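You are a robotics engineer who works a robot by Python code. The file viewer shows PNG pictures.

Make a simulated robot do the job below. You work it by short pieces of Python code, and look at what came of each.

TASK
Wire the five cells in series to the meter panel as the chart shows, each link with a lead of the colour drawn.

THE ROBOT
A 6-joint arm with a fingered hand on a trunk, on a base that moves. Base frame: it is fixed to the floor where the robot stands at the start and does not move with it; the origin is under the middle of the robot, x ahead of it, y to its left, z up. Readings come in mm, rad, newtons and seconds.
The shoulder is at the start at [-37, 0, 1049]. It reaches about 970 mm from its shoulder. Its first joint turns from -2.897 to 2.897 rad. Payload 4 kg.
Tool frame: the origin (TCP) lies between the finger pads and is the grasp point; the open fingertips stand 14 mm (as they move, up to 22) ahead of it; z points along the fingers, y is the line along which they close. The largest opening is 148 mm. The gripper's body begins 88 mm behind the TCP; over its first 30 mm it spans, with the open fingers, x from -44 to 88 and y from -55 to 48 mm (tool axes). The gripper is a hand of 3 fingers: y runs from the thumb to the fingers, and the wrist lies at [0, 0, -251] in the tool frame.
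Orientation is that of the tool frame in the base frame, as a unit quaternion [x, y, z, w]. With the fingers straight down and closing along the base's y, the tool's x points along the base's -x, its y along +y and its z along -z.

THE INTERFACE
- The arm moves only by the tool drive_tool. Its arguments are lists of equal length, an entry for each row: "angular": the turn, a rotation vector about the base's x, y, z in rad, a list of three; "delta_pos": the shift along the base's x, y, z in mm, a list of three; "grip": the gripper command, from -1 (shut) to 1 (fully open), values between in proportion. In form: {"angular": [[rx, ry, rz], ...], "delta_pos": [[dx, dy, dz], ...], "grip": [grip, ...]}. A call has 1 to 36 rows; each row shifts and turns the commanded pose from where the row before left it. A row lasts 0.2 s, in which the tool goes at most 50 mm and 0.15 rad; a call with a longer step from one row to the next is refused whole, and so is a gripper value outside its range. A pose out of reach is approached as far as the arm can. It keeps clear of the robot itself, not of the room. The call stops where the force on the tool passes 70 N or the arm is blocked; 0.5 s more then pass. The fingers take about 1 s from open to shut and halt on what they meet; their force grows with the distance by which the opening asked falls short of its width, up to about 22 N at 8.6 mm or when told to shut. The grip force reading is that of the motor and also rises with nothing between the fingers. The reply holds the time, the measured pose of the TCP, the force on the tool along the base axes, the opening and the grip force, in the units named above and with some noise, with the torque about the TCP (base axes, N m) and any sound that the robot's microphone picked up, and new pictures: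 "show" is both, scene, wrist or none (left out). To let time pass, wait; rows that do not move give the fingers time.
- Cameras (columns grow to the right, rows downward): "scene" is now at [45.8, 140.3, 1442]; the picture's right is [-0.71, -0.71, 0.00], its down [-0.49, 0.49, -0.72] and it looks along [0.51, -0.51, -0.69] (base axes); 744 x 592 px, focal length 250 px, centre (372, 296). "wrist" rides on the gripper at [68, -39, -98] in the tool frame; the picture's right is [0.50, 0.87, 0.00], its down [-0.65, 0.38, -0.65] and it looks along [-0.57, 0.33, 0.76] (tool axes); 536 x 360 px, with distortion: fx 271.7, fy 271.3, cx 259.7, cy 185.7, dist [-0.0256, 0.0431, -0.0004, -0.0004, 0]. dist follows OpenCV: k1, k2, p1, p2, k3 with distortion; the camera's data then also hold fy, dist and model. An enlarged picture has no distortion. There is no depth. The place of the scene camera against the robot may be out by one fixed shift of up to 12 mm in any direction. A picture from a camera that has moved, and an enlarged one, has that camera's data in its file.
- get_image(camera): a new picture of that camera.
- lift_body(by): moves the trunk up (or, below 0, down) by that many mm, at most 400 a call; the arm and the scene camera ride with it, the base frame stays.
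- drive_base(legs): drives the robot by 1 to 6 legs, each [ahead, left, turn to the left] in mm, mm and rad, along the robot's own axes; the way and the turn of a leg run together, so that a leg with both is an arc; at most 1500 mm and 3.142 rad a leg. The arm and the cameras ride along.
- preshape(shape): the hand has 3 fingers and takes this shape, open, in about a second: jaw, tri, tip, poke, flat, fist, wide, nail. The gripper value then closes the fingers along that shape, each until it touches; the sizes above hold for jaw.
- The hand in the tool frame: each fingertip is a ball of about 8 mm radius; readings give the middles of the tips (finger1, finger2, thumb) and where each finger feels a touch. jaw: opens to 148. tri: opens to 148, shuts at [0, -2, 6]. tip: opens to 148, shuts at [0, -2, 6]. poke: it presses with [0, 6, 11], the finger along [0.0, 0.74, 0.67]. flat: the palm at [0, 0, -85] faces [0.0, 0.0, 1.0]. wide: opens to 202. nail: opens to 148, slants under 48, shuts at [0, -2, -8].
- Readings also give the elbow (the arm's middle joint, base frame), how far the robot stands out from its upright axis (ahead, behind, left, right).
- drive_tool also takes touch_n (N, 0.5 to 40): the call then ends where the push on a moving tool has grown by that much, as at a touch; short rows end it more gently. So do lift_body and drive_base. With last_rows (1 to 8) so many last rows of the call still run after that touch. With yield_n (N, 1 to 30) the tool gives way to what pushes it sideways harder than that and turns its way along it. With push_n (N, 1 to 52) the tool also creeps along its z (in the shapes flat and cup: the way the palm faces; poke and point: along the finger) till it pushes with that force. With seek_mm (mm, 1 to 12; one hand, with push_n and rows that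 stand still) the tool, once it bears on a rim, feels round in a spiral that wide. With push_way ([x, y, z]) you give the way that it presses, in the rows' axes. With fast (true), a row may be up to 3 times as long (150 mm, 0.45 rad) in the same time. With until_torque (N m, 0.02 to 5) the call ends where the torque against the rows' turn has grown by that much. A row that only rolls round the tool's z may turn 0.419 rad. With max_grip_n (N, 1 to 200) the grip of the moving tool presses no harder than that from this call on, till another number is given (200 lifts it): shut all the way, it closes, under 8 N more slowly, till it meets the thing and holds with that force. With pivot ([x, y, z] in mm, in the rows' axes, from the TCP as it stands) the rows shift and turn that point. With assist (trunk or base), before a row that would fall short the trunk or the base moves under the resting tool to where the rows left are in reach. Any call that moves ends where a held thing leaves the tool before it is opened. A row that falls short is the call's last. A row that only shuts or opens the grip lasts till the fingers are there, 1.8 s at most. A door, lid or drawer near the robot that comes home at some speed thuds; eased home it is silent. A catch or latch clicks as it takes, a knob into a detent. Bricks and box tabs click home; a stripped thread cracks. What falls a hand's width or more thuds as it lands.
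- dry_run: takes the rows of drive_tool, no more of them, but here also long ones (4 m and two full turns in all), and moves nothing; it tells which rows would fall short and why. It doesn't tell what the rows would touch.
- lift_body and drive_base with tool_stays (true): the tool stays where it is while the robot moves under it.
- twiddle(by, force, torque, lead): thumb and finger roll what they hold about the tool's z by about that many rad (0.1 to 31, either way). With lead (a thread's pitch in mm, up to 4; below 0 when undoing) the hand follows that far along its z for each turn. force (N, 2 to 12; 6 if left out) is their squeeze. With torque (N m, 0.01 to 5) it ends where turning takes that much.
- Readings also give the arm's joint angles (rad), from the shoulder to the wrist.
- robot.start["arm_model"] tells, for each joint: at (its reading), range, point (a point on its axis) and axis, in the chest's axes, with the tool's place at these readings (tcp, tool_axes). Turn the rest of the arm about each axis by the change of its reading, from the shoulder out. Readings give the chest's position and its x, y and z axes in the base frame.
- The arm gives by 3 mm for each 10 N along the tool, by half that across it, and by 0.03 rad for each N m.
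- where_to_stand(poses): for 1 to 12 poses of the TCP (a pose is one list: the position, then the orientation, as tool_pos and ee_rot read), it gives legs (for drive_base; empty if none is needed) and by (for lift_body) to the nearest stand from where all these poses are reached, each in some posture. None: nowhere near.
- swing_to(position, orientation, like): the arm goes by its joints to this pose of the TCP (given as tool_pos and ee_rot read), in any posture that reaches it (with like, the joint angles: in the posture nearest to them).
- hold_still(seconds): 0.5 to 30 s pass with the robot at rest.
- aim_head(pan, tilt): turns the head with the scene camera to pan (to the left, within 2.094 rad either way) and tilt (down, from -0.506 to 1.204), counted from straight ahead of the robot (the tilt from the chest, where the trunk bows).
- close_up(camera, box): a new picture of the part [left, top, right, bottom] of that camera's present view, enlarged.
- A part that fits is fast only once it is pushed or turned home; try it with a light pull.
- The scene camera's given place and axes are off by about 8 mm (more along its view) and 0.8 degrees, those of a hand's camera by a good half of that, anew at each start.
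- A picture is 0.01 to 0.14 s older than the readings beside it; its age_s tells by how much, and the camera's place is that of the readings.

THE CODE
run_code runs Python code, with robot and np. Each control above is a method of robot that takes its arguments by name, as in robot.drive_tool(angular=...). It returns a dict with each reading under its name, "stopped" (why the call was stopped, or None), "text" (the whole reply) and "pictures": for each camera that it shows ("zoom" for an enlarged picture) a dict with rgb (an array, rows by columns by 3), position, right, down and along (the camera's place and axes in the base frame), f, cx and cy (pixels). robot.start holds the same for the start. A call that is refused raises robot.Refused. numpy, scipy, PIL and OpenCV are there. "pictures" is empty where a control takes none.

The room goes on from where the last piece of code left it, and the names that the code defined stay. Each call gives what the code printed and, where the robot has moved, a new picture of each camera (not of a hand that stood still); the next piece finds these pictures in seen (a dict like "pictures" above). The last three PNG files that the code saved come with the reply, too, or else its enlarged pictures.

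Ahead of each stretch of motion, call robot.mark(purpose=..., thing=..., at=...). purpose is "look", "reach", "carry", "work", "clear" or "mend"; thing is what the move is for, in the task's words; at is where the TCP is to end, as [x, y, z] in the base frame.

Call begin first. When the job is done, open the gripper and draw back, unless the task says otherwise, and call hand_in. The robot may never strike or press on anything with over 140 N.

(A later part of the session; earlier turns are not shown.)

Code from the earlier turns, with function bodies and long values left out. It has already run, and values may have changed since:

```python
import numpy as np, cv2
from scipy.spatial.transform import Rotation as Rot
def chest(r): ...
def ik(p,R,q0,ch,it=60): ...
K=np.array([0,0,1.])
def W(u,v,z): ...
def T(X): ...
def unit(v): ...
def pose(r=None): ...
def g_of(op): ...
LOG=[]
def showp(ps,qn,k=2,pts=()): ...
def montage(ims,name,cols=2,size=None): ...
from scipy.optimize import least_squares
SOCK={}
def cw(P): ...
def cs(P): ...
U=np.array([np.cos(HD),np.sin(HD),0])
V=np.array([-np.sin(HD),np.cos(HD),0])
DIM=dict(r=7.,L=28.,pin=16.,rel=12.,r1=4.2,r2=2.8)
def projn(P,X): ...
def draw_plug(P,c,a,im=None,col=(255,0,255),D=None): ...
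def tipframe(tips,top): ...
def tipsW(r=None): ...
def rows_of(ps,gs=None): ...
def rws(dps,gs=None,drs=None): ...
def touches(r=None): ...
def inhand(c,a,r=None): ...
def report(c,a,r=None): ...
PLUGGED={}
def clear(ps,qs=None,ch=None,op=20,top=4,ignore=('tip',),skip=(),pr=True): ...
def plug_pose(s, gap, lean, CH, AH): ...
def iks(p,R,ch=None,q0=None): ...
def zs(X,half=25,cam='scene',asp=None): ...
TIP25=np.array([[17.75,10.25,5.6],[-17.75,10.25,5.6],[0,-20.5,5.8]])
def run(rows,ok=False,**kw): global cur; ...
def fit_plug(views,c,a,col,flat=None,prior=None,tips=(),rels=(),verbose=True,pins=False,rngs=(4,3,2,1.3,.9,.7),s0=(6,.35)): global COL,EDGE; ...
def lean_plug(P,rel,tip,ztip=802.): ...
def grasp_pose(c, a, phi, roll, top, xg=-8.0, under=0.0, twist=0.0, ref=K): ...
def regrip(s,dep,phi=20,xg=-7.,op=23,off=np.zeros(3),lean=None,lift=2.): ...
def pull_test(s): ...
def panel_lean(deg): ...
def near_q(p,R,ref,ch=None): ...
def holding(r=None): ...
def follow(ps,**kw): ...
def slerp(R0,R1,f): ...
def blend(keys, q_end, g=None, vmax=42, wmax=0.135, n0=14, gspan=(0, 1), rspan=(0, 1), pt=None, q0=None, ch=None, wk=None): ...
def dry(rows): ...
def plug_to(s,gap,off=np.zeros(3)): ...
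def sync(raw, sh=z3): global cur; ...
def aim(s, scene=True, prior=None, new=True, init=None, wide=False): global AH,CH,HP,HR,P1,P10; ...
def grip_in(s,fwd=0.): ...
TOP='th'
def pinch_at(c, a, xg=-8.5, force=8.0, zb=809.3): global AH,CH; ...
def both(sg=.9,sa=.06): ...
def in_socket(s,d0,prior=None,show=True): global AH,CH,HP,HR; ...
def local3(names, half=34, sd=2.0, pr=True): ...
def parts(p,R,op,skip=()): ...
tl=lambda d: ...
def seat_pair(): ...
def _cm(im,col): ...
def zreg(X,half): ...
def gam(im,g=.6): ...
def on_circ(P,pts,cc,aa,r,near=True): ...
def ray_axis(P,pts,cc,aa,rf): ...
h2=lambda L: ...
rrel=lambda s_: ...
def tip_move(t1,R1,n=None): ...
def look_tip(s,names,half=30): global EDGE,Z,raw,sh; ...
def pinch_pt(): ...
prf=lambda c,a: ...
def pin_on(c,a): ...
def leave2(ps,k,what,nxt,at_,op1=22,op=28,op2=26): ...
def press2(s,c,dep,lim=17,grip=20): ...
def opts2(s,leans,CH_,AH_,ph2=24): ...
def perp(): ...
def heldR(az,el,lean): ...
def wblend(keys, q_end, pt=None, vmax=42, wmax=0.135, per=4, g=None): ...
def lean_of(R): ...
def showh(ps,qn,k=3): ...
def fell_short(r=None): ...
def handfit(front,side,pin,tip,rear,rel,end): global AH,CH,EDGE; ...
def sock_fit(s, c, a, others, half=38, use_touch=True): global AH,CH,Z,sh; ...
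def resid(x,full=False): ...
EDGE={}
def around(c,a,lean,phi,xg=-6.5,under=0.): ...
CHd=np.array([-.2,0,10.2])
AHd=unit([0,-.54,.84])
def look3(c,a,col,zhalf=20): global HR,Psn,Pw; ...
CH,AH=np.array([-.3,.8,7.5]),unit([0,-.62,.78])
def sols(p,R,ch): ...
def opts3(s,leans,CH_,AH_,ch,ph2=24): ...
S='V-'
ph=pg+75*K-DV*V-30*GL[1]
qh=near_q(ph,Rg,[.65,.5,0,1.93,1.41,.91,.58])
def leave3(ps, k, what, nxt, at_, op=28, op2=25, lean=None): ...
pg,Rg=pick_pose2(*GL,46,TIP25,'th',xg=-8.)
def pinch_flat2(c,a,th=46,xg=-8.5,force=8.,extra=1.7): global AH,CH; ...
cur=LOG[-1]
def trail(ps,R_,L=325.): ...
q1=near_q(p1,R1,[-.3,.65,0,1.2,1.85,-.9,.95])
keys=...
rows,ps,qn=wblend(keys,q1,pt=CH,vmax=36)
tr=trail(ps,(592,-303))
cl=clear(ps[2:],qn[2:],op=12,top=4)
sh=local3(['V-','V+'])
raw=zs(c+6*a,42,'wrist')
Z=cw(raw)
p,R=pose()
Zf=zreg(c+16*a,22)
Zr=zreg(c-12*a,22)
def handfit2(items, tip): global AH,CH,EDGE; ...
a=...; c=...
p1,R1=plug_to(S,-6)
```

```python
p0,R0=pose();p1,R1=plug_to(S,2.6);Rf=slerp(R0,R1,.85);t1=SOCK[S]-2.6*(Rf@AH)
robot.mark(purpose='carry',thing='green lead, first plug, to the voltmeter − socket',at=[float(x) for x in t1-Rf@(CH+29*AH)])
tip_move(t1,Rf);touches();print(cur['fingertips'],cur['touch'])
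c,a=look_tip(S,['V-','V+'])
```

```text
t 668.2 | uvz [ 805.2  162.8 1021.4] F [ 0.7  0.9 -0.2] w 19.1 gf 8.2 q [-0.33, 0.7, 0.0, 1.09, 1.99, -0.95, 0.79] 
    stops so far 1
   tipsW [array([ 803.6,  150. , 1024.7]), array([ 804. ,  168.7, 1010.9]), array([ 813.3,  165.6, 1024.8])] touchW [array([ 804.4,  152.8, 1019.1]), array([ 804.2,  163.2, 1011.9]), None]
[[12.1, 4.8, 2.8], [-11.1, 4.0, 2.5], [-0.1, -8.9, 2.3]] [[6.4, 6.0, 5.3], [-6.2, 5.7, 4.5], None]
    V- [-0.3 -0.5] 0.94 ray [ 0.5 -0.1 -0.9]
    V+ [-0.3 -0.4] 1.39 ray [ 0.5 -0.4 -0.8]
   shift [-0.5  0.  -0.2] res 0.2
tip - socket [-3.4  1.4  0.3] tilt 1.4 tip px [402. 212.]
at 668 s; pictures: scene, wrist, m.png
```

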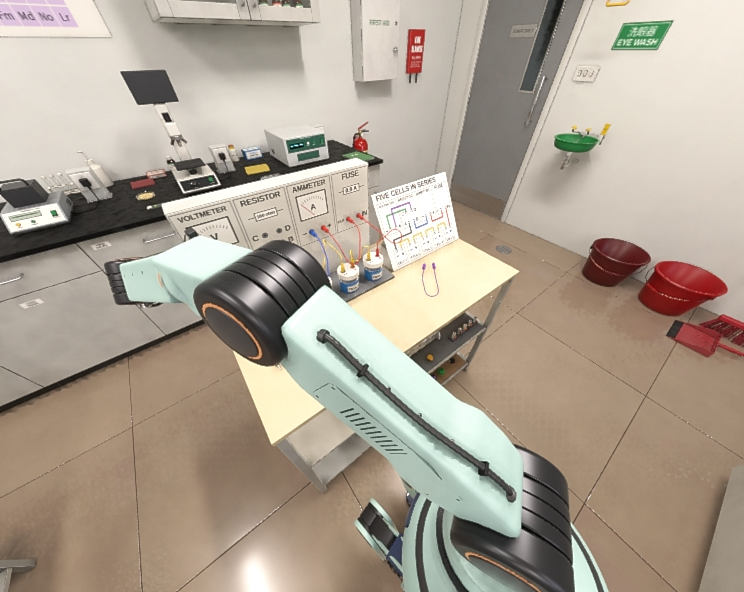

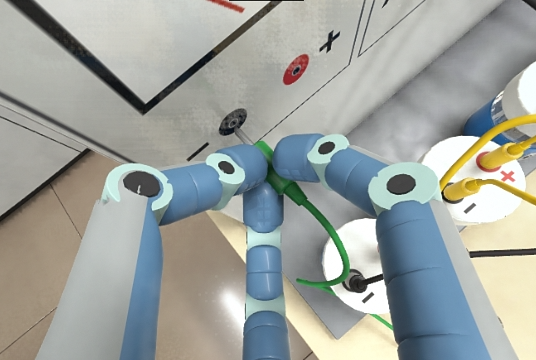

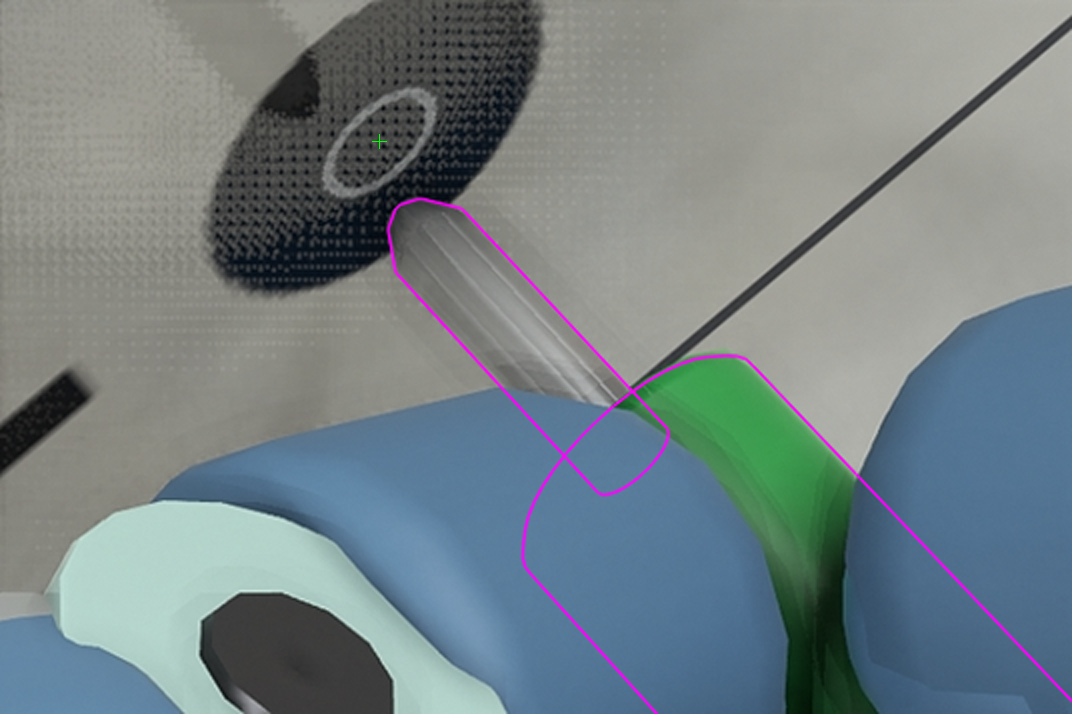

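```python
e=SOCK[S]-(c+29*a);el=e-(e@U)*U
robot.mark(purpose='work',thing='push the green plug into the voltmeter − socket',at=[float(x) for x in pose()[0]+19*U])
run(rws([el*.9+1.4*U,el*.1+2.*U,2.*U,2.*U,1.8*U,1.5*U]),touch_n=3.5,ok=True);touches();print(cur['fingertips'],cur['touch'])
robot.get_image(camera='wrist');c,a,dep=sock_fit(S,SOCK[S]-24*U,U,['V+'],half=44)
```

```text
t 670.5 | uvz [ 814.7  161.6 1022.1] F [-0.8  0.2  0.8] w 19.1 gf 7.9 q [-0.32, 0.72, 0.0, 1.04, 2.0, -0.95, 0.76] STOP: stopped in row 6: the held thing left the tool; the commanded pose is now the measured one
    stops so far 1
   tipsW [array([ 814.9,  148.4, 1024.5]), array([ 814. ,  166.6, 1011. ]), array([ 822.8,  164.4, 1025.5])] touchW [array([ 813.5,  151.7, 1020.4]), array([ 813.4,  162.4, 1012.8]), None]
[[11.9, 4.2, 4.8], [-10.8, 4.4, 3.5], [-0.1, -8.9, 2.3]] [[6.7, 6.0, 4.6], [-6.4, 5.7, 4.0], None]
   ring [-0.2 -0.2] score 0.73
fit c [ 819.2  155.7 1014.4] a [ 1.     0.016 -0.   ] n [27] cost 4.2 tipsd 0.36 pins 
in hand c [ 0.21  2.46 10.28] a [-0.02 -0.73  0.68] phi 47.3 az -91
    touch x -6.6 r 6.6 ang -75
    touch x -6.5 r 7.1 ang 69
depth 4.7 tilt 0.9 centre off [-0.2 -0. ]
at 671 s; pictures: scene, wrist, m.png
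```

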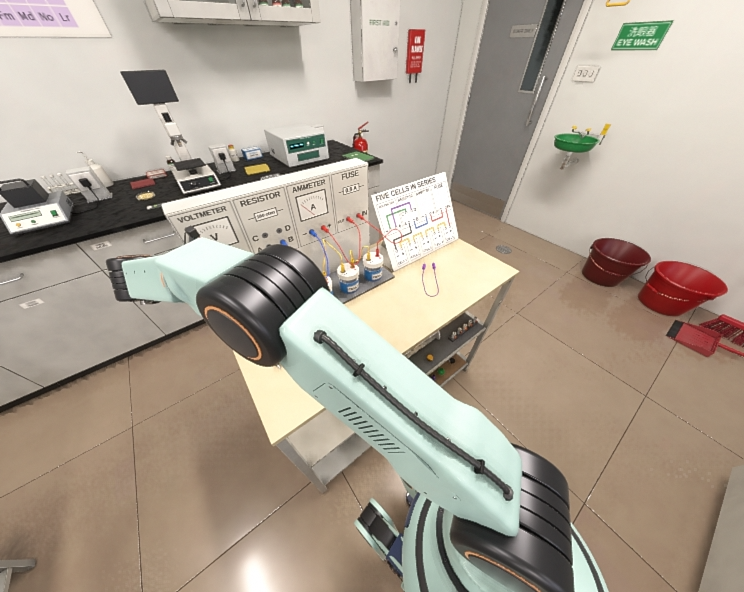

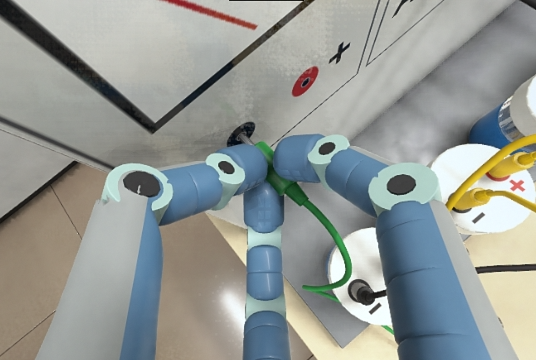

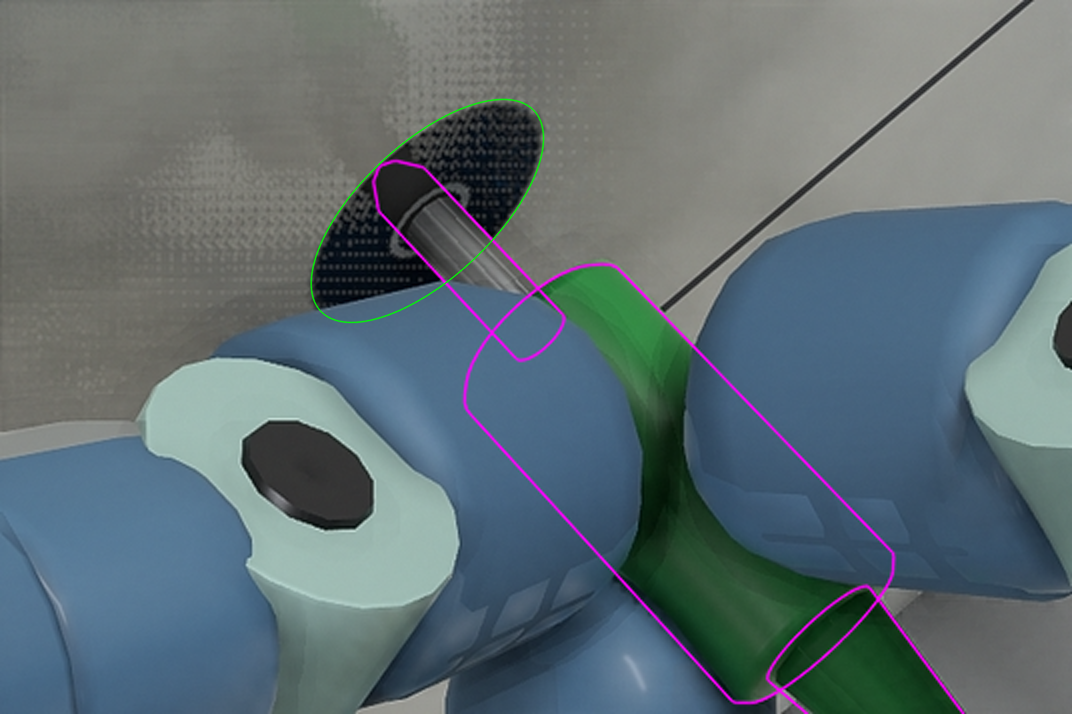

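```python
run(rws([1.2*U]*4),touch_n=4,ok=True);touches();print(cur['fingertips'],cur['touch'])
robot.get_image(camera='wrist');c,a,dep=sock_fit(S,SOCK[S]-22*U,U,['V+'],half=44)
```

```text
t 674.1 | uvz [ 817.9  160.8 1021.1] F [-4.4  0.4  0.3] w 18.9 gf 8.2 q [-0.32, 0.74, 0.0, 1.02, 2.01, -0.95, 0.74] 
    stops so far 1
   tipsW [array([ 818. ,  147.6, 1023.5]), array([ 817.1,  165.8, 1010. ]), array([ 825.9,  163.6, 1024.5])] touchW [array([ 815.6,  150.9, 1018. ]), array([ 816.1,  161.2, 1011.5]), None]
[[11.9, 4.2, 4.8], [-10.8, 4.4, 3.5], [-0.1, -8.9, 2.3]] [[5.8, 7.5, 4.8], [-6.3, 6.3, 4.1], None]
   ring [-0.2 -0.3] score 0.66
fit c [ 821.8  155.6 1013.4] a [0.999 0.023 0.044] n [24] cost 3.6 tipsd 0.43 pins 
in hand c [0.18 3.38 9.95] a [ 0.   -0.76  0.65] phi 49.6 az -90
    touch x -6.4 r 5.8 ang -77
    touch x -6.0 r 6.9 ang 69
depth 7.3 tilt 2.8 centre off [-0.3 -1. ]
at 675 s; pictures: scene, wrist, m.png
```

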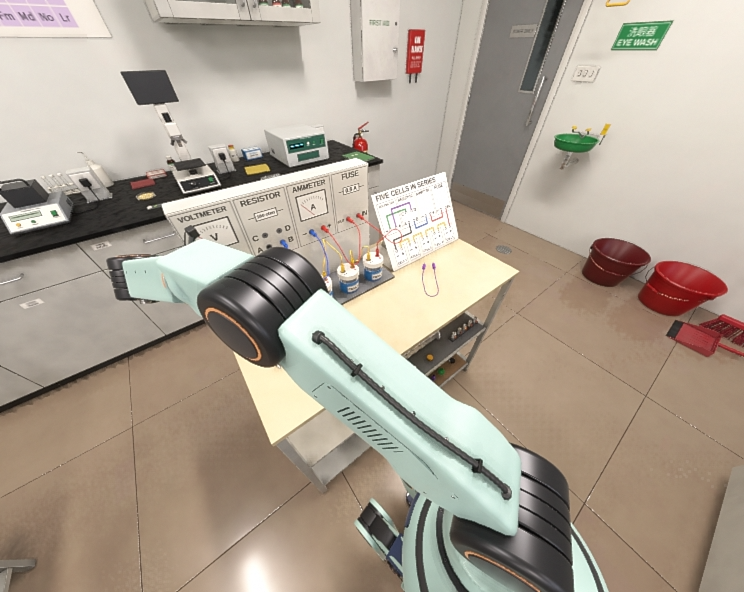

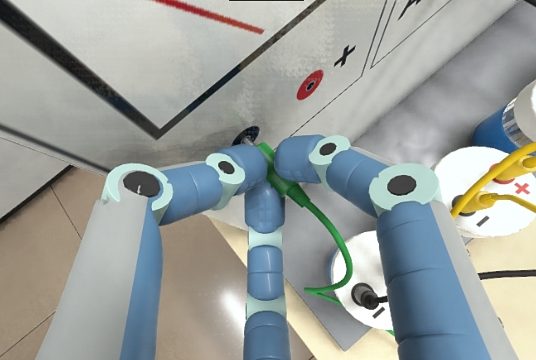

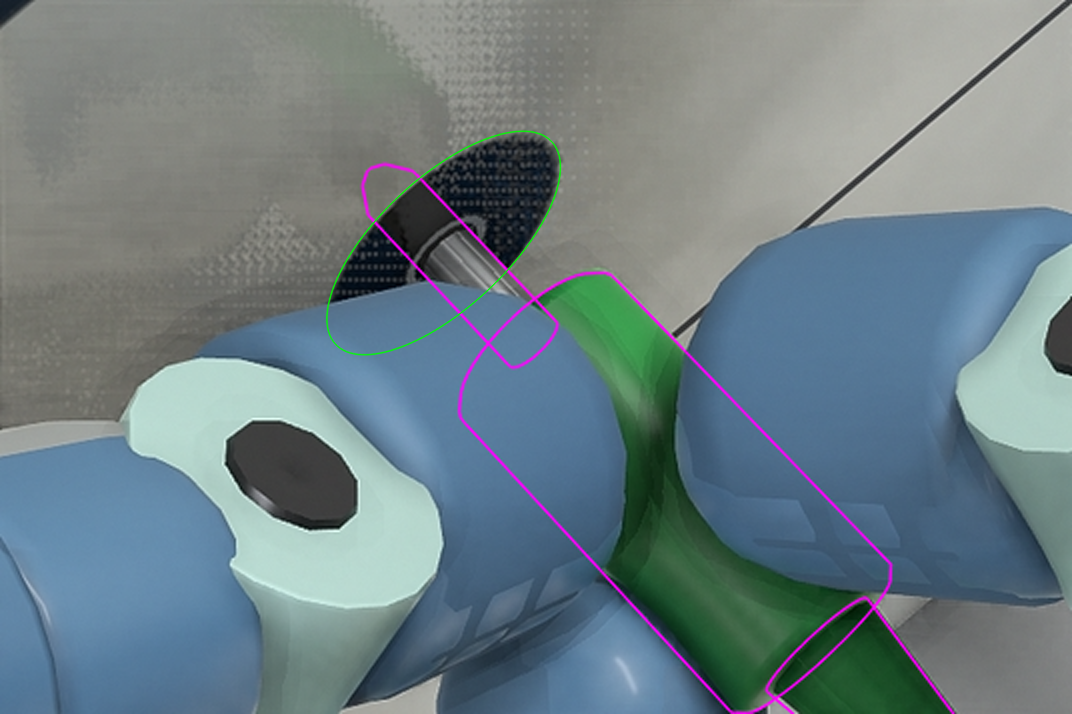

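```python
rows=regrip(S,dep,phi=23,xg=-7.5,op=25,off=-1.5*K,lift=2.5)
rows={k:[v[0] if k=='grip' else [0.,0.,0.]]+v for k,v in rows.items()};rows['grip']=[g_of(22.5)]+[g_of(26)]*(len(rows['grip'])-1)
if dry(rows):
    run(rows,ok=True);touches()
    robot.get_image(camera='wrist');c,a,dep=sock_fit(S,c,a,['V+'],half=48,use_touch=False);X=tipsW();print('tips along',((X-c)@a).round(1),'radial',np.linalg.norm(np.cross(X-c,a),axis=1).round(1))
```

```text
rows 6 err 0.0002 step 0.22 qend [-0.27  0.59  0.    1.54  1.1  -0.72  1.63] min [-0.32  0.59  0.    1.03  1.1  -0.95  0.75] max [-0.27  0.73  0.    1.54  2.01 -0.72  1.63] min|q6| 0.72
clear [('panel', (6, 'tip', 0)), ('cord y1', (36, 'fin', 4)), ('cord k', (42, 'fin', 4)), ('plug c1-', (51, 'fin', 4))]
dry: every row is in reach
t 678.4 | uvz [ 811.9  158.1 1014.2] F [-0.4  0.1 -0.7] w 26.1 gf 0.0 q [-0.27, 0.59, 0.0, 1.53, 1.12, -0.72, 1.62] 
    stops so far 1
   tipsW [array([ 813.5,  136.4, 1015.1]), array([813.5, 166. , 992.7]), array([ 825.5,  168.6, 1027.8])] touchW []
   ring [-0.1 -0.2] score 0.52
fit c [ 822.9  155.7 1011.8] a [0.993 0.023 0.117] n [60] cost 8.0 tipsd 0.61 pins 
in hand c [-0.54 -2.36 12.3 ] a [ 0.05 -0.49  0.87] phi 29.2 az -84
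depth 8.3 tilt 6.8 centre off [-0.2 -2.6]
tips along [-10.5 -12.6   3.5] radial [20.7 20.1 19.5]
at 678 s; pictures: scene, wrist, m.png
```

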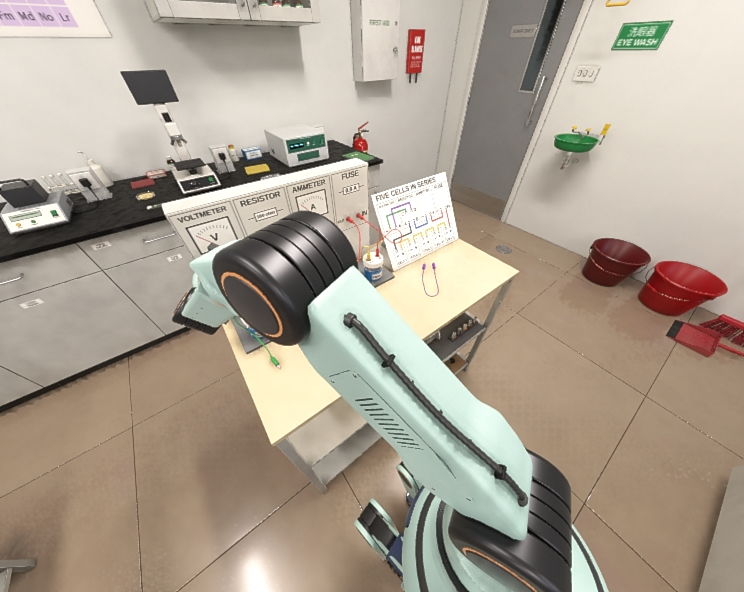

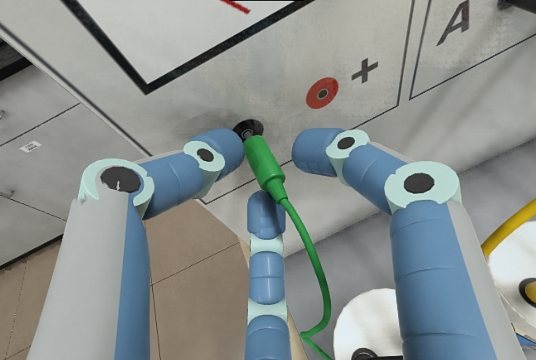

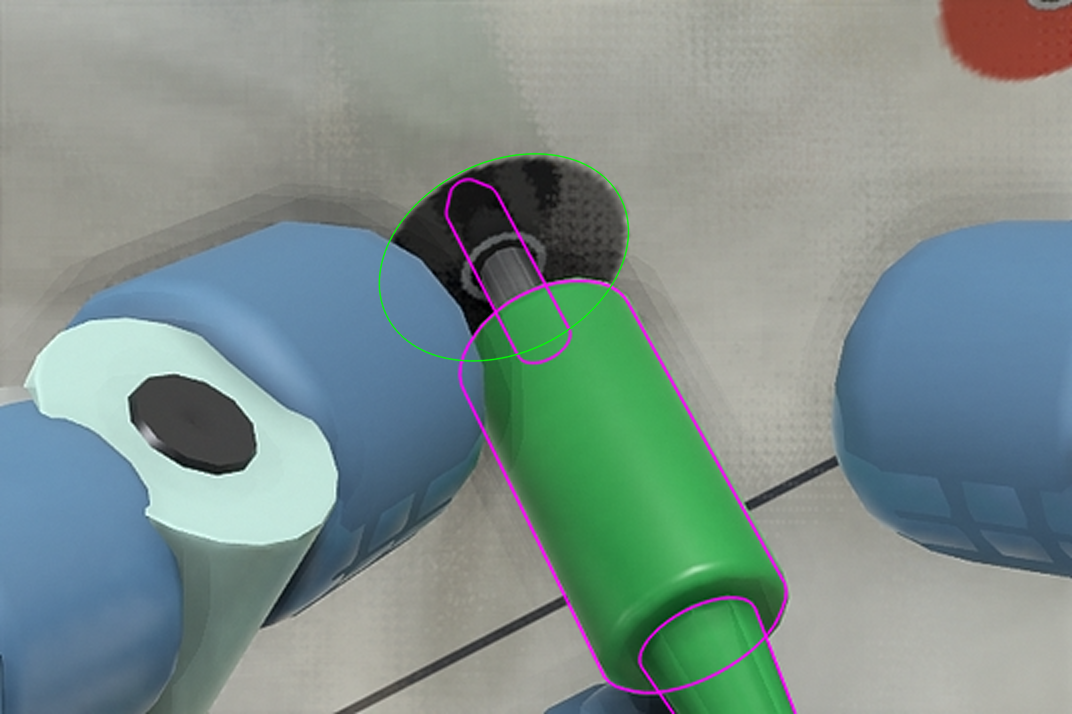

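```python
robot.mark(purpose='work',thing='push the green plug home in the voltmeter − socket',at=[float(x) for x in pose()[0]+11*U])
grip_in(S,fwd=2.);print(cur['fingertips'],cur['touch'])
robot.get_image(camera='wrist');c,a,dep=sock_fit(S,SOCK[S]-21.5*U,U,['V+'],half=48)
if holding() and dep>3 and a@U>.993:
    r=press2(S,c,dep,lim=16);print(cur['fingertips'],cur['touch'])
    c,a,dep=in_socket(S,15.5)
```

```text
centre err [-0.   0.1  1.7]
t 679.9 | uvz [ 814.7  158.1 1016.1] F [2.  1.3 0.9] w 16.8 gf 20.1 q [-0.26, 0.6, 0.0, 1.51, 1.12, -0.72, 1.61] 
    stops so far 1
   tipsW [array([ 815. ,  146.5, 1019.3]), array([ 815.9,  162.9, 1004.5]), array([ 823.1,  164.2, 1023.5])] touchW [array([ 815.8,  150.2, 1015.9]), array([ 815.1,  160.5, 1008.6]), array([ 822.8,  161.2, 1020.1])]
[[11.1, 4.2, 2.2], [-11.0, 5.2, 3.5], [-0.3, -12.1, 4.0]] [[6.1, 4.2, 3.0], [-6.5, 3.9, 2.1], [0.0, -7.8, 5.5]]
   ring [-0.3 -0.3] score 0.56
fit c [ 821.6  156.5 1014.7] a [ 1.    -0.016 -0.012] n [32] cost 4.9 tipsd 0.36 pins 
in hand c [-0.24 -1.2   8.39] a [ 0.   -0.37  0.93] phi 21.8 az -90
    touch x -7.0 r 7.0 ang -115
    touch x -7.7 r 6.7 ang 111
    touch x -0.2 r 7.2 ang -2
depth 7.2 tilt 1.1 centre off [0.6 0.3]
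t 682.1 | uvz [ 824.9  157.5 1017.3] F [-14.8   2.6   1.6] w 16.3 gf 20.1 q [-0.26, 0.62, 0.0, 1.46, 1.15, -0.7, 1.57] 
    heard snap
    stops so far 1
   tipsW [array([ 826.2,  145.6, 1018.3]), array([ 826.2,  161. , 1005.9]), array([ 831.9,  162.6, 1023.2])] touchW [array([ 825.2,  149.9, 1016.7]), array([ 826.1,  158.5, 1009.1]), array([ 831.9,  159.6, 1020.8])]
[[10.0, 5.5, 3.8], [-9.8, 5.7, 3.9], [-0.4, -9.9, 3.4]] [[5.6, 4.6, 2.4], [-5.9, 4.9, 3.4], [0.5, -6.5, 4.9]]
   on V+ [-0.5 -1.2]
fit c [ 832.1  156.1 1013. ] a [ 0.993 -0.     0.117] n [36] cost 4.3 tipsd 0.96 pins 
in hand c [-1.15  0.8   8.9 ] a [ 0.07 -0.47  0.88] phi 28.5 az -81
    touch x -7.0 r 7.3 ang -85
    touch x -7.1 r 4.4 ang 111
    touch x 0.0 r 8.5 ang -4
depth 17.5 tilt 6.7
at 682 s; pictures: scene, wrist, m.png
```

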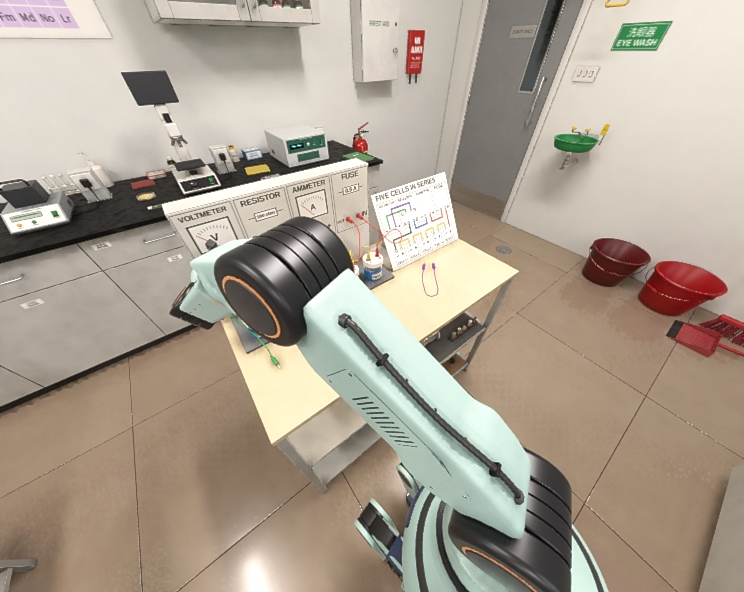

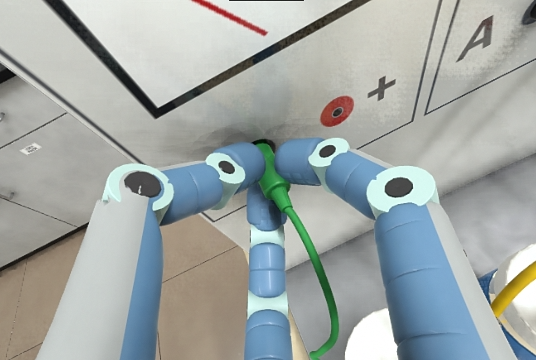

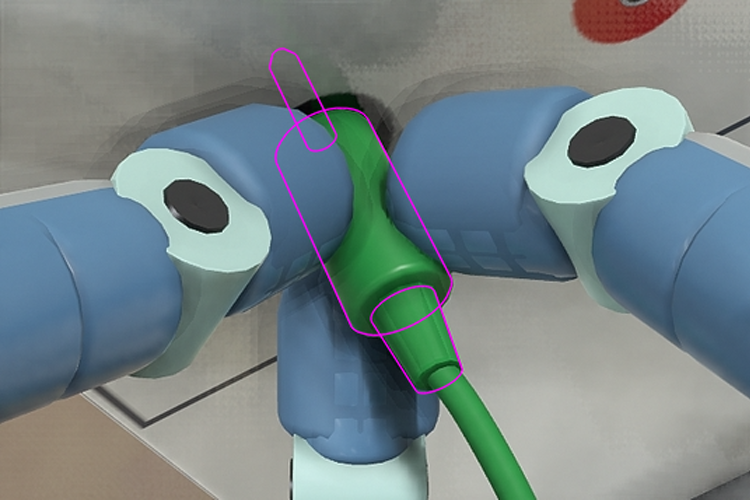

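```python
cur=LOG[-1];pull_test(S);PLUGGED[S]='g'
zt=cs(zs(W(595,110,812),22));montage([cv2.resize(zt['rgb'],None,fx=1.3,fy=1.3,interpolation=cv2.INTER_CUBIC)],'m.png',1)
```

```text
t 682.8 | uvz [ 823.5  157.6 1017.7] F [-4.3  1.2  1. ] w 16.3 gf 20.5 q [-0.26, 0.62, 0.0, 1.47, 1.14, -0.7, 1.58] 
    stops so far 1
t 684.1 | uvz [ 823.   157.8 1017.9] F [1.9 1.  0.4] w 16.3 gf 19.5 q [-0.26, 0.61, 0.0, 1.48, 1.14, -0.7, 1.58] 
    stops so far 1
moved by pull 0.5 pull 1.9
at 684 s; pictures: scene, wrist, m.png
```

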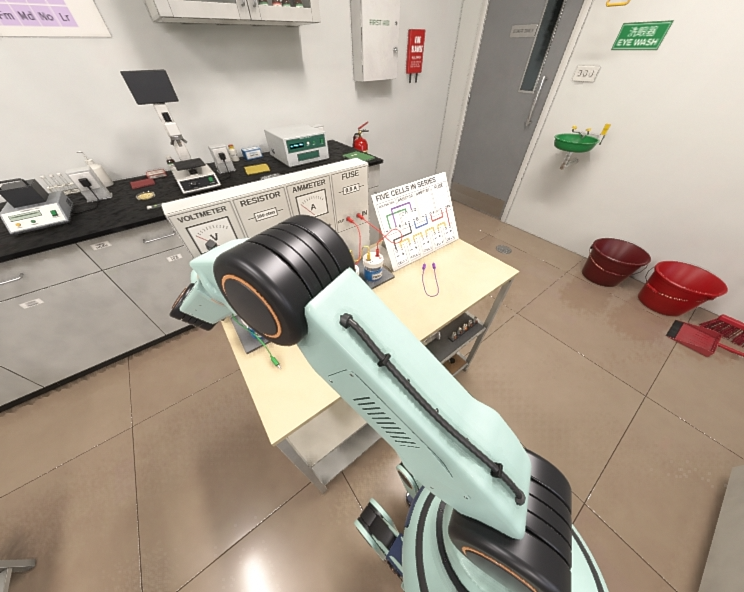

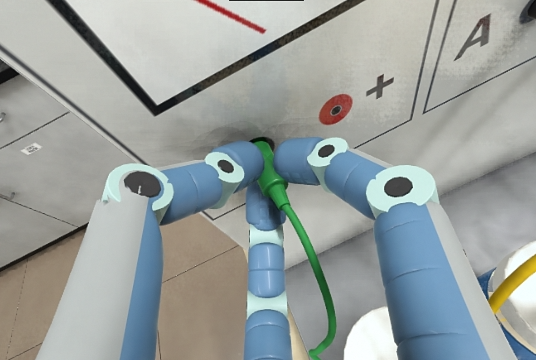

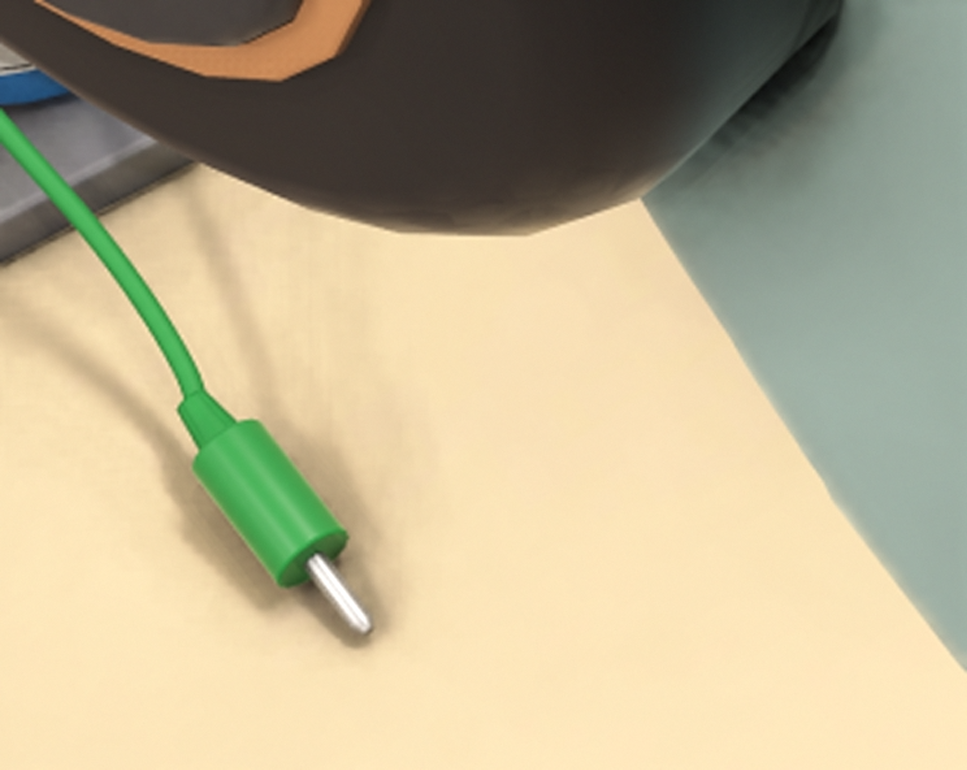

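```python
cur=LOG[-1];S='C'
tw=lean_plug(zt,np.array([191,398])/1.3,np.array([367,632])/1.3)
c,a=fit_plug([zt],*tw[-1],'g',prior=lambda c,a:np.array([((c+27*a)[2]-802)/.3]));print('az %.0f el %.1f'%(np.degrees(np.arctan2(a@V,a@U)),np.degrees(np.arcsin(a[2]))));montage([draw_plug(zt,c,a)],'m.png',1);cT,aT=c,a
for phi in(38,42,45):
    p,R=grasp_pose(c,a,phi,0,'th',xg=-7.5,under=1.5)
    qs_=[q for q in iks(p,R) if q[5]>0];print(phi,parts(p,R,25)['tip'],[np.round(q,2).tolist() for q in qs_[:1]],[clear([(p,R)],[q],op=25,pr=False,top=4) for q in qs_[:1]])
pg,Rg=grasp_pose(cT,aT,43,0,'th',xg=-7.5,under=1.5);ph=pg+30*K+6*unit([aT[0],aT[1],0]);qh=near_q(ph,Rg,[-.15,.85,0,1.12,-.2,1.45,-.3])
rows,ps,qn=blend([W(804,169,1035),W(745,172,1062),W(655,150,1030),W(592,125,940)],qh,rspan=(.04,.86),n0=20,vmax=40)
showp(ps,qn,3);print([round(q[5],2) for q in qn if abs(q[5])<.3]);clear(ps[1:],qn[1:],op=28,top=6,skip=('V-',));dry(rows_of([pose()]+ps[1:]))
```

```text
rear [596.2 150.4 847.1] tip [571.8 143.8 802. ] az -165 el -61
rear [621.4 150.4 814.9] tip [571.8 143.8 802. ] az -172 el -14
fit c [601.2 147.5 806.2] a [-0.98  -0.121 -0.156] n [72] cost 10.4 tipsd 0.41 pins 
az -173 el -9.0
38 (-4.8, 'table') [] []
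42 (-4.7, 'table') [] []
45 (-4.6, 'table') [[-0.1, 1.23, 0.0, 0.42, 0.05, 1.93, 0.12]] [[('cord k', (-32, 'arm', 0)), ('plug c1-', (-22, 'wrist', 0)), ('cell1', (-19, 'wrist', 0)), ('cord y1', (-15, 'arm', 0))]]
Traceback (most recent call last):
  File "code426", line 7, in <module>
    pg,Rg=grasp_pose(cT,aT,43,0,'th',xg=-7.5,under=1.5);ph=pg+30*K+6*unit([aT[0],aT[1],0]);qh=near_q(ph,Rg,[-.15,.85,0,1.12,-.2,1.45,-.3])
                                                                                              ~~~~~~^^^^^^^^^^^^^^^^^^^^^^^^^^^^^^^^^^^^^^
  File "code88", line 9, in near_q
    def near_q(p,R,ref,ch=None): return min(iks(p,R,ch,ref),key=lambda q:np.abs(q-np.array(ref))[4:].sum())
                                        ~~~^^^^^^^^^^^^^^^^^^^^^^^^^^^^^^^^^^^^^^^^^^^^^^^^^^^^^^^^^^^^^^^^
ValueError: min() iterable argument is empty
at 684 s; pictures: m.png
```

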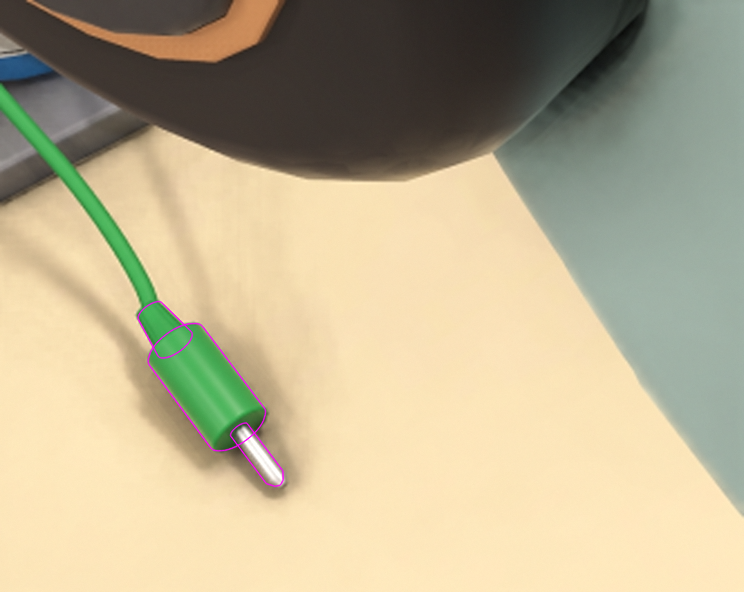

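```python
rest=lambda c,a:np.array([((c+27*a)[2]-802)/.2,min(0,(c+13*a)[2]-806.0)/.1])
c,a=fit_plug([zt],*tw[-1],'g',prior=rest);print('az %.0f el %.1f'%(np.degrees(np.arctan2(a@V,a@U)),np.degrees(np.arcsin(a[2]))));cT,aT=c,a
for phi in(48,52,56):
  for roll in(0,8,15):
    for yaw in(0,10):
      a_=Rot.from_rotvec(K*np.radians(yaw)).apply(a);p,R=grasp_pose(c-8*a+8*a_,a_,phi,roll,'th',xg=-8,under=1.)
      qs_=[q for q in iks(p,R) if q[5]>0];print(phi,roll,yaw,parts(p,R,25)['tip'][0],[np.round(q,2).tolist() for q in qs_[:1]],[[(k,v[0],v[1]) for k,v in clear([(p,R)],[q],op=25,pr=False,top=4) if k!='table'] for q in qs_[:1]])
```

```text
fit c [598.9 147.7 809.7] a [-0.948 -0.146 -0.282] n [59] cost 8.3 tipsd 0.23 pins 
az -171 el -16.4
48 0 0 1.0 [[-0.12, 0.95, 0.0, 0.93, 0.02, 1.52, 0.09]] [[('cord k', -4, 'arm'), ('cell1', 3, 'palm'), ('cord y1', 7, 'arm')]]
48 0 10 1.0 [[-0.14, 0.95, 0.0, 0.93, -0.05, 1.53, -0.03]] [[('cell1', 5, 'palm'), ('cord k', 7, 'arm'), ('plug c1-', 16, 'wrist')]]
48 8 0 -1.4 [[-0.16, 0.97, 0.0, 0.9, -0.07, 1.55, 0.23]] [[('cell1', 7, 'palm'), ('cord k', 10, 'arm'), ('plug c1-', 16, 'wrist')]]
48 8 10 -1.4 [[-0.18, 0.95, 0.0, 0.93, -0.14, 1.53, 0.1]] [[('cell1', 11, 'palm'), ('cord k', 23, 'wrist'), ('plug c1-', 24, 'wrist')]]
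48 15 0 -3.5 [[-0.19, 0.99, 0.0, 0.86, -0.15, 1.6, 0.34]] [[('cell1', 10, 'palm'), ('plug c1-', 22, 'wrist'), ('cord k', 22, 'wrist')]]
48 15 10 -3.5 [[-0.22, 0.97, 0.0, 0.92, -0.22, 1.55, 0.22]] [[('cell1', 17, 'palm'), ('plug c1-', 32, 'wrist'), ('cord k', 35, 'wrist')]]
52 0 0 1.2 [[-0.12, 0.88, 0.0, 1.05, 0.02, 1.4, 0.1]] [[('cord k', 7, 'arm'), ('cord y1', 9, 'arm'), ('cell1', 10, 'palm')]]
52 0 10 1.2 [[-0.14, 0.88, 0.0, 1.05, -0.04, 1.41, -0.03]] [[('cell1', 11, 'palm'), ('cord k', 15, 'arm'), ('cord y1', 23, 'arm')]]
52 8 0 -1.2 [[-0.16, 0.9, 0.0, 1.03, -0.08, 1.43, 0.24]] [[('cell1', 13, 'palm'), ('cord k', 20, 'arm'), ('plug c1-', 27, 'wrist')]]
52 8 10 -1.2 [[-0.19, 0.89, 0.0, 1.05, -0.15, 1.41, 0.11]] [[('cell1', 17, 'palm'), ('cord k', 31, 'wrist'), ('plug c1-', 33, 'wrist')]]
52 15 0 -3.3 [[-0.2, 0.93, 0.0, 0.99, -0.17, 1.48, 0.36]] [[('cell1', 17, 'palm'), ('plug c1-', 31, 'wrist'), ('cord k', 32, 'wrist')]]
52 15 10 -3.3 [[-0.22, 0.9, 0.0, 1.04, -0.23, 1.43, 0.24]] [[('cell1', 23, 'palm'), ('plug c1-', 40, 'wrist'), ('tray', 43, 'fin')]]
56 0 0 1.4 [[-0.12, 0.82, 0.0, 1.16, 0.01, 1.29, 0.1]] [[('cord y1', 15, 'arm'), ('cell1', 17, 'palm'), ('cord k', 18, 'arm')]]
56 0 10 1.4 [[-0.14, 0.82, 0.0, 1.16, -0.04, 1.29, -0.03]] [[('cell1', 17, 'palm'), ('cord k', 24, 'arm'), ('cord y1', 25, 'arm')]]
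56 8 0 -1.0 [[-0.17, 0.84, 0.0, 1.14, -0.1, 1.32, 0.25]] [[('cell1', 20, 'palm'), ('cord k', 31, 'arm'), ('plug c1-', 37, 'wrist')]]
56 8 10 -1.0 [[-0.19, 0.83, 0.0, 1.16, -0.16, 1.29, 0.12]] [[('cell1', 23, 'palm'), ('cord k', 40, 'wrist'), ('tray', 42, 'fin')]]
56 15 0 -3.1 [[-0.21, 0.87, 0.0, 1.1, -0.19, 1.36, 0.38]] [[('cell1', 24, 'palm'), ('tray', 41, 'fin'), ('plug c1-', 41, 'wrist')]]
56 15 10 -3.1 [[-0.23, 0.84, 0.0, 1.15, -0.25, 1.31, 0.26]] [[('cell1', 30, 'palm'), ('tray', 45, 'fin'), ('plug c1-', 49, 'wrist')]]
at 684 s; pictures: none, as the robot has not moved
```

```python
def twin_pose(c,a,phi,roll,yaw,xg=-8,under=1.):
    a_=Rot.from_rotvec(K*np.radians(yaw)).apply(a);return grasp_pose(c+xg*(a-a_),a_,phi,roll,'th',xg=xg,under=under)
pg,Rg=twin_pose(cT,aT,51,3,4);ph=pg+28*K+7*unit([aT[0],aT[1],0]);qh=near_q(ph,Rg,[-.15,.85,0,1.12,-.05,1.45,.1])
rows,ps,qn=blend([W(804,169,1035),W(745,174,1062),W(655,162,1030),W(598,150,940)],qh,rspan=(.04,.86),n0=20,vmax=40)
showp(ps,qn,3);print([round(q[5],2) for q in qn if abs(q[5])<.3]);cl=clear(ps[1:],qn[1:],op=28,top=6,skip=('V-',))
if dry(rows_of([pose()]+ps[1:])) and cl[0][1][0]>2:
    leave3(ps,3,'green plug in the voltmeter − socket','green lead, second plug',pg,op=28,op2=27)
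    if not fell_short(): c,a=look3(cT,aT,'g')
```

```text
0 [ 823.  158. 1018.] z [ 0.92 -0.25 -0.31] q [-0.26  0.61  0.    1.48  1.14 -0.7   1.58]
3 [ 793.  171. 1043.] z [ 0.92 -0.09 -0.37] q [-0.24  0.46  0.    1.62  1.04 -0.52  1.46]
6 [ 753.  174. 1062.] z [ 0.87  0.1  -0.48] q [-0.18  0.31  0.    1.74  0.88 -0.23  1.26]
9 [ 712.  172. 1057.] z [ 0.76  0.23 -0.61] q [-0.11  0.22  0.    1.8   0.73  0.05  1.06]
12 [ 672.  165. 1040.] z [ 0.59  0.3  -0.75] q [-0.06  0.18  0.    1.79  0.57  0.33  0.87]
15 [ 642.  160. 1019.] z [ 0.4   0.31 -0.86] q [-0.04  0.22  0.    1.71  0.42  0.6   0.69]
18 [616. 155. 988.] z [ 0.17  0.25 -0.95] q [-0.04  0.3   0.    1.6   0.28  0.86  0.51]
21 [600. 151. 952.] z [-0.06  0.13 -0.99] q [-0.08  0.45  0.    1.43  0.14  1.11  0.34]
24 [596. 149. 918.] z [-0.25 -0.04 -0.97] q [-0.13  0.64  0.    1.2   0.    1.38  0.15]
27 [595. 147. 847.] z [-0.37 -0.12 -0.92] q [-0.15  0.84  0.    1.06 -0.04  1.46  0.1 ]
[np.float64(-0.23), np.float64(-0.14), np.float64(-0.04), np.float64(0.05), np.float64(0.14), np.float64(0.24)]
clear [('panel', (6, 'tip', 0)), ('cord k', (26, 'wrist', 26)), ('cell1', (29, 'palm', 26)), ('table', (39, 'fin', 26)), ('cord y1', (39, 'arm', 26)), ('plug c1-', (40, 'wrist', 26))]
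dry: every row is in reach
t 685.0 | uvz [ 821.4  157.5 1017.6] F [1.9 0.3 0.2] w 19.6 gf 0.1 q [-0.26, 0.61, 0.0, 1.48, 1.14, -0.71, 1.58] 
    stops so far 1
   tipsW [array([ 822. ,  142.2, 1019.4]), array([ 823.2,  162.1, 1002.5]), array([ 830.5,  165.2, 1026.2])] touchW [None, array([ 824.3,  158.5, 1009.8]), None]
t 686.5 | uvz [ 791.8  169.8 1041.1] F [-0.1  0.2 -0.3] w 28.8 gf 0.1 q [-0.24, 0.46, 0.0, 1.63, 1.02, -0.53, 1.47] 
    stops so far 1
t 691.7 | uvz [596.1 151.8 847.2] F [0.3 0.2 0.1] w 27.7 gf 0.0 q [-0.15, 0.85, 0.0, 1.04, -0.04, 1.47, 0.11] 
    stops so far 1
fit c [599.  147.9 809.2] a [-0.943 -0.173 -0.285] n [54, 22] cost 9.1 tipsd 0.88 pins 
az -170 el -16.6
crop at 195 147
in hand c [-0.99 15.82 33.5 ] a [ 0.03 -0.77  0.63] phi 50.9 az -87
tips along [-14.  -13.7  11.7] radial [32.3 30.8 45.1] z [836.1 838.2 849. ]
at 692 s; pictures: scene, wrist, m.png
```

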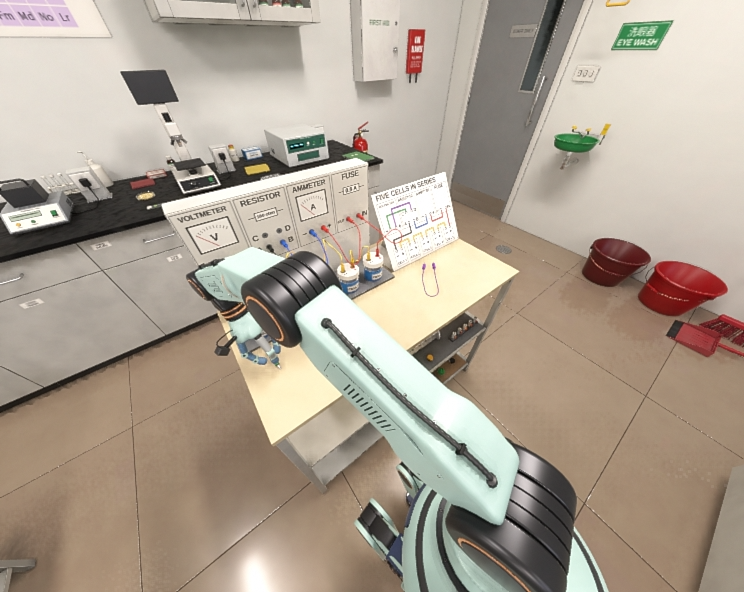

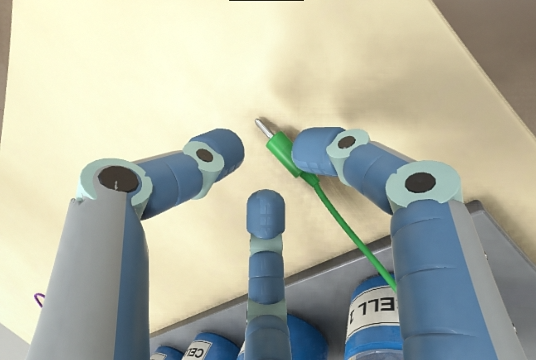

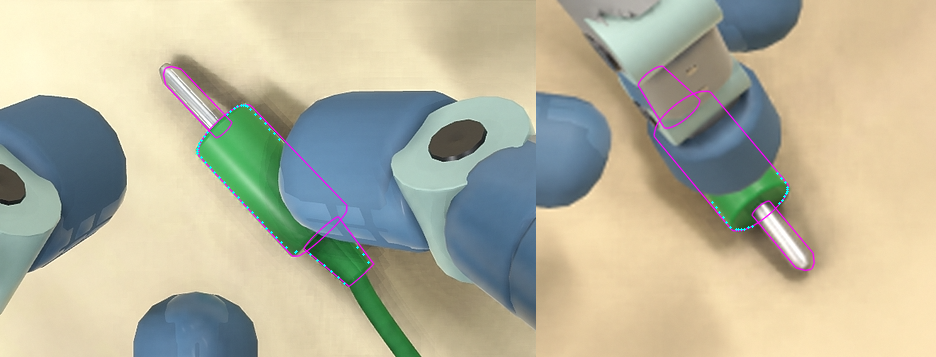

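```python
cT,aT=c,a
p0,R0=pose();M,Ft=tipframe(TIP25,TOP);tg=c-11.5*a;tg[2]=808;q_,_=ik(tg-R0@M,R0,np.array(cur['joint angles']),chest(cur));cl=clear([(tg-R0@M,R0)],[q_],op=26)
pinch_at(c,a,xg=-11.5,zb=810.)
CH,AH=inhand(c,a);c,a=aim(None,scene=False,prior=both());perp()
```

```text
clear [('cell1', (9, 'palm', 0)), ('table', (10, 'fin', 0)), ('cord k', (12, 'arm', 0)), ('plug c1-', (22, 'wrist', 0))]
t 693.7 | uvz [604.1 148.9 819.3] F [0.4 1.1 6.5] w 27.5 gf 0.1 q [-0.14, 0.91, 0.0, 1.01, -0.04, 1.44, 0.1] 
    stops so far 1
   tipsW [array([607.2, 167.8, 810.1]), array([614.7, 132.1, 809.9]), array([582.2, 144.7, 822.1])] touchW [array([607.1, 163. , 801.6]), array([614. , 135.5, 801.3]), None]
t 694.6 | uvz [602.2 147.2 815.2] F [-1.4 -0.4  7.8] w 22.2 gf 4.3 q [-0.14, 0.91, 0.0, 1.01, -0.04, 1.44, 0.1] 
    stops so far 1
   tipsW [array([602.9, 159.9, 808.6]), array([609.9, 134.9, 809.6]), array([584.8, 144. , 816.9])] touchW [array([603.3, 154.8, 807. ]), array([608.9, 141. , 809. ]), array([585.6, 145.5, 812.7])]
[[12.6, 5.3, 4.2], [-13.3, 7.1, 3.9], [0.3, -17.0, 5.3]] [[7.6, 5.4, 6.2], [-7.1, 7.4, 4.0], [1.8, -14.4, 8.6]]
fit c [599.7 146.9 809.4] a [-0.965 -0.11  -0.237] n [49] cost 10.9 tipsd 1.28 pins [None]
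in hand c [ 0.8  -0.36  7.5 ] a [ 0.1  -0.8   0.59] phi 54.1 az -83
    touch x -4.7 r 7.7 ang -104
    touch x -9.1 r 7.2 ang 108
    touch x 12.0 r 7.4 ang 6
spacing 26.0, axis beyond the pair by -1.1
at 695 s; pictures: scene, wrist, m.png
```

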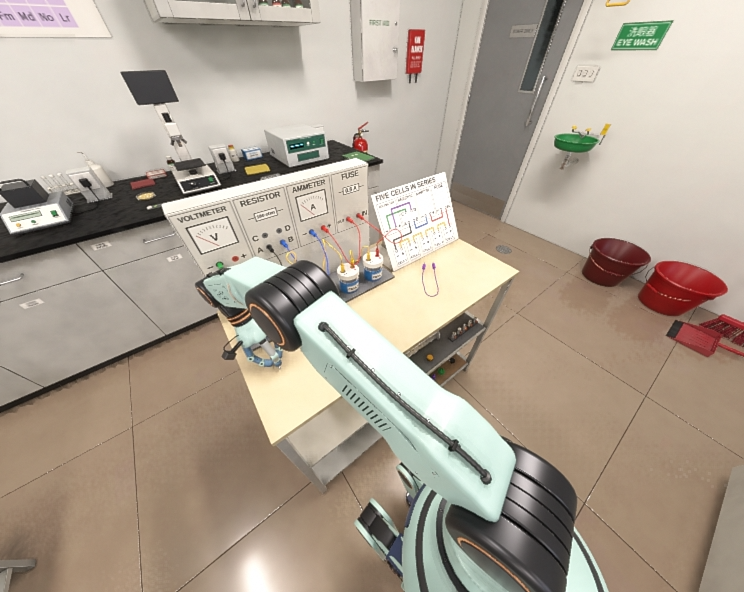

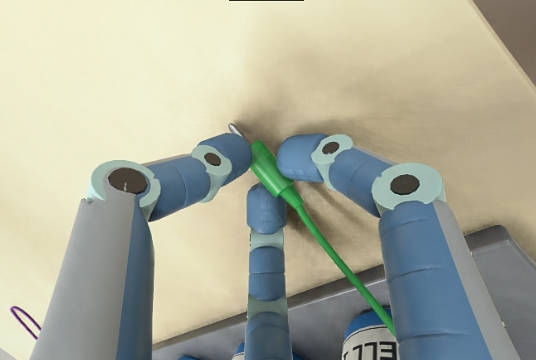

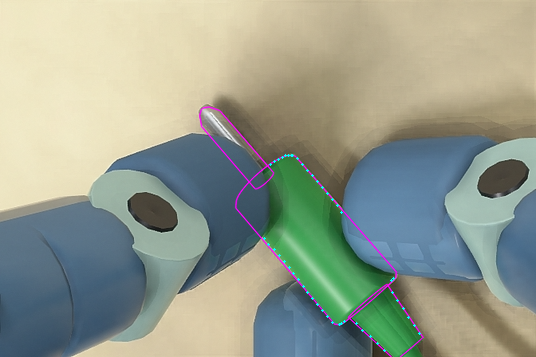

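```python
robot.mark(purpose='carry',thing='green lead, second plug, to socket C',at=[float(x) for x in plug_pose('C',10,panel_lean(20),CHd,AHd)[0]])
cur=LOG[-1];p0,R0=pose();ah_=unit([aT[0],aT[1],0]);follow([(p0+h_*K+max(0,h_-8)*.2*ah_,R0) for h_ in(0,1.5,4,8,15,24,31,33)]);touches();print(cur['fingertips'],cur['touch'])
CH,AH=np.array([0,0,7.5]),unit([0.03,-.64,.77]);c,a=aim(None,scene=False,prior=both(),wide=True);perp()
```

```text
t 696.5 | uvz [598.1 146.  847.7] F [-0.2  0.5 -0.8] w 18.0 gf 8.2 q [-0.14, 0.85, 0.0, 1.04, -0.04, 1.47, 0.1] 
    stops so far 1
   tipsW [array([598.3, 158.3, 841.2]), array([605.2, 136.6, 843.5]), array([585. , 143.6, 848.4])] touchW [array([599.1, 151.9, 841.8]), array([603.7, 138.8, 842.6]), array([590.4, 144.1, 844. ])]
[[12.4, 4.7, 4.4], [-10.4, 6.4, 2.5], [0.3, -12.6, 4.4]] [[5.9, 4.1, 4.3], [-7.9, 5.8, 3.6], [-0.1, -5.9, 6.5]]
fit c [595.4 146.  838.6] a [-0.793 -0.202 -0.574] n [37] cost 9.4 tipsd 0.86 pins [(-0.0, 3.5)]
in hand c [-0.11  0.23  9.19] a [-0.01 -0.54  0.84] phi 32.4 az -91
    touch x -6.2 r 6.0 ang -97
    touch x -7.7 r 8.0 ang 102
    touch x 1.0 r 6.6 ang -1
spacing 22.9, axis beyond the pair by -1.4
at 696 s; pictures: scene, wrist, m.png
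```

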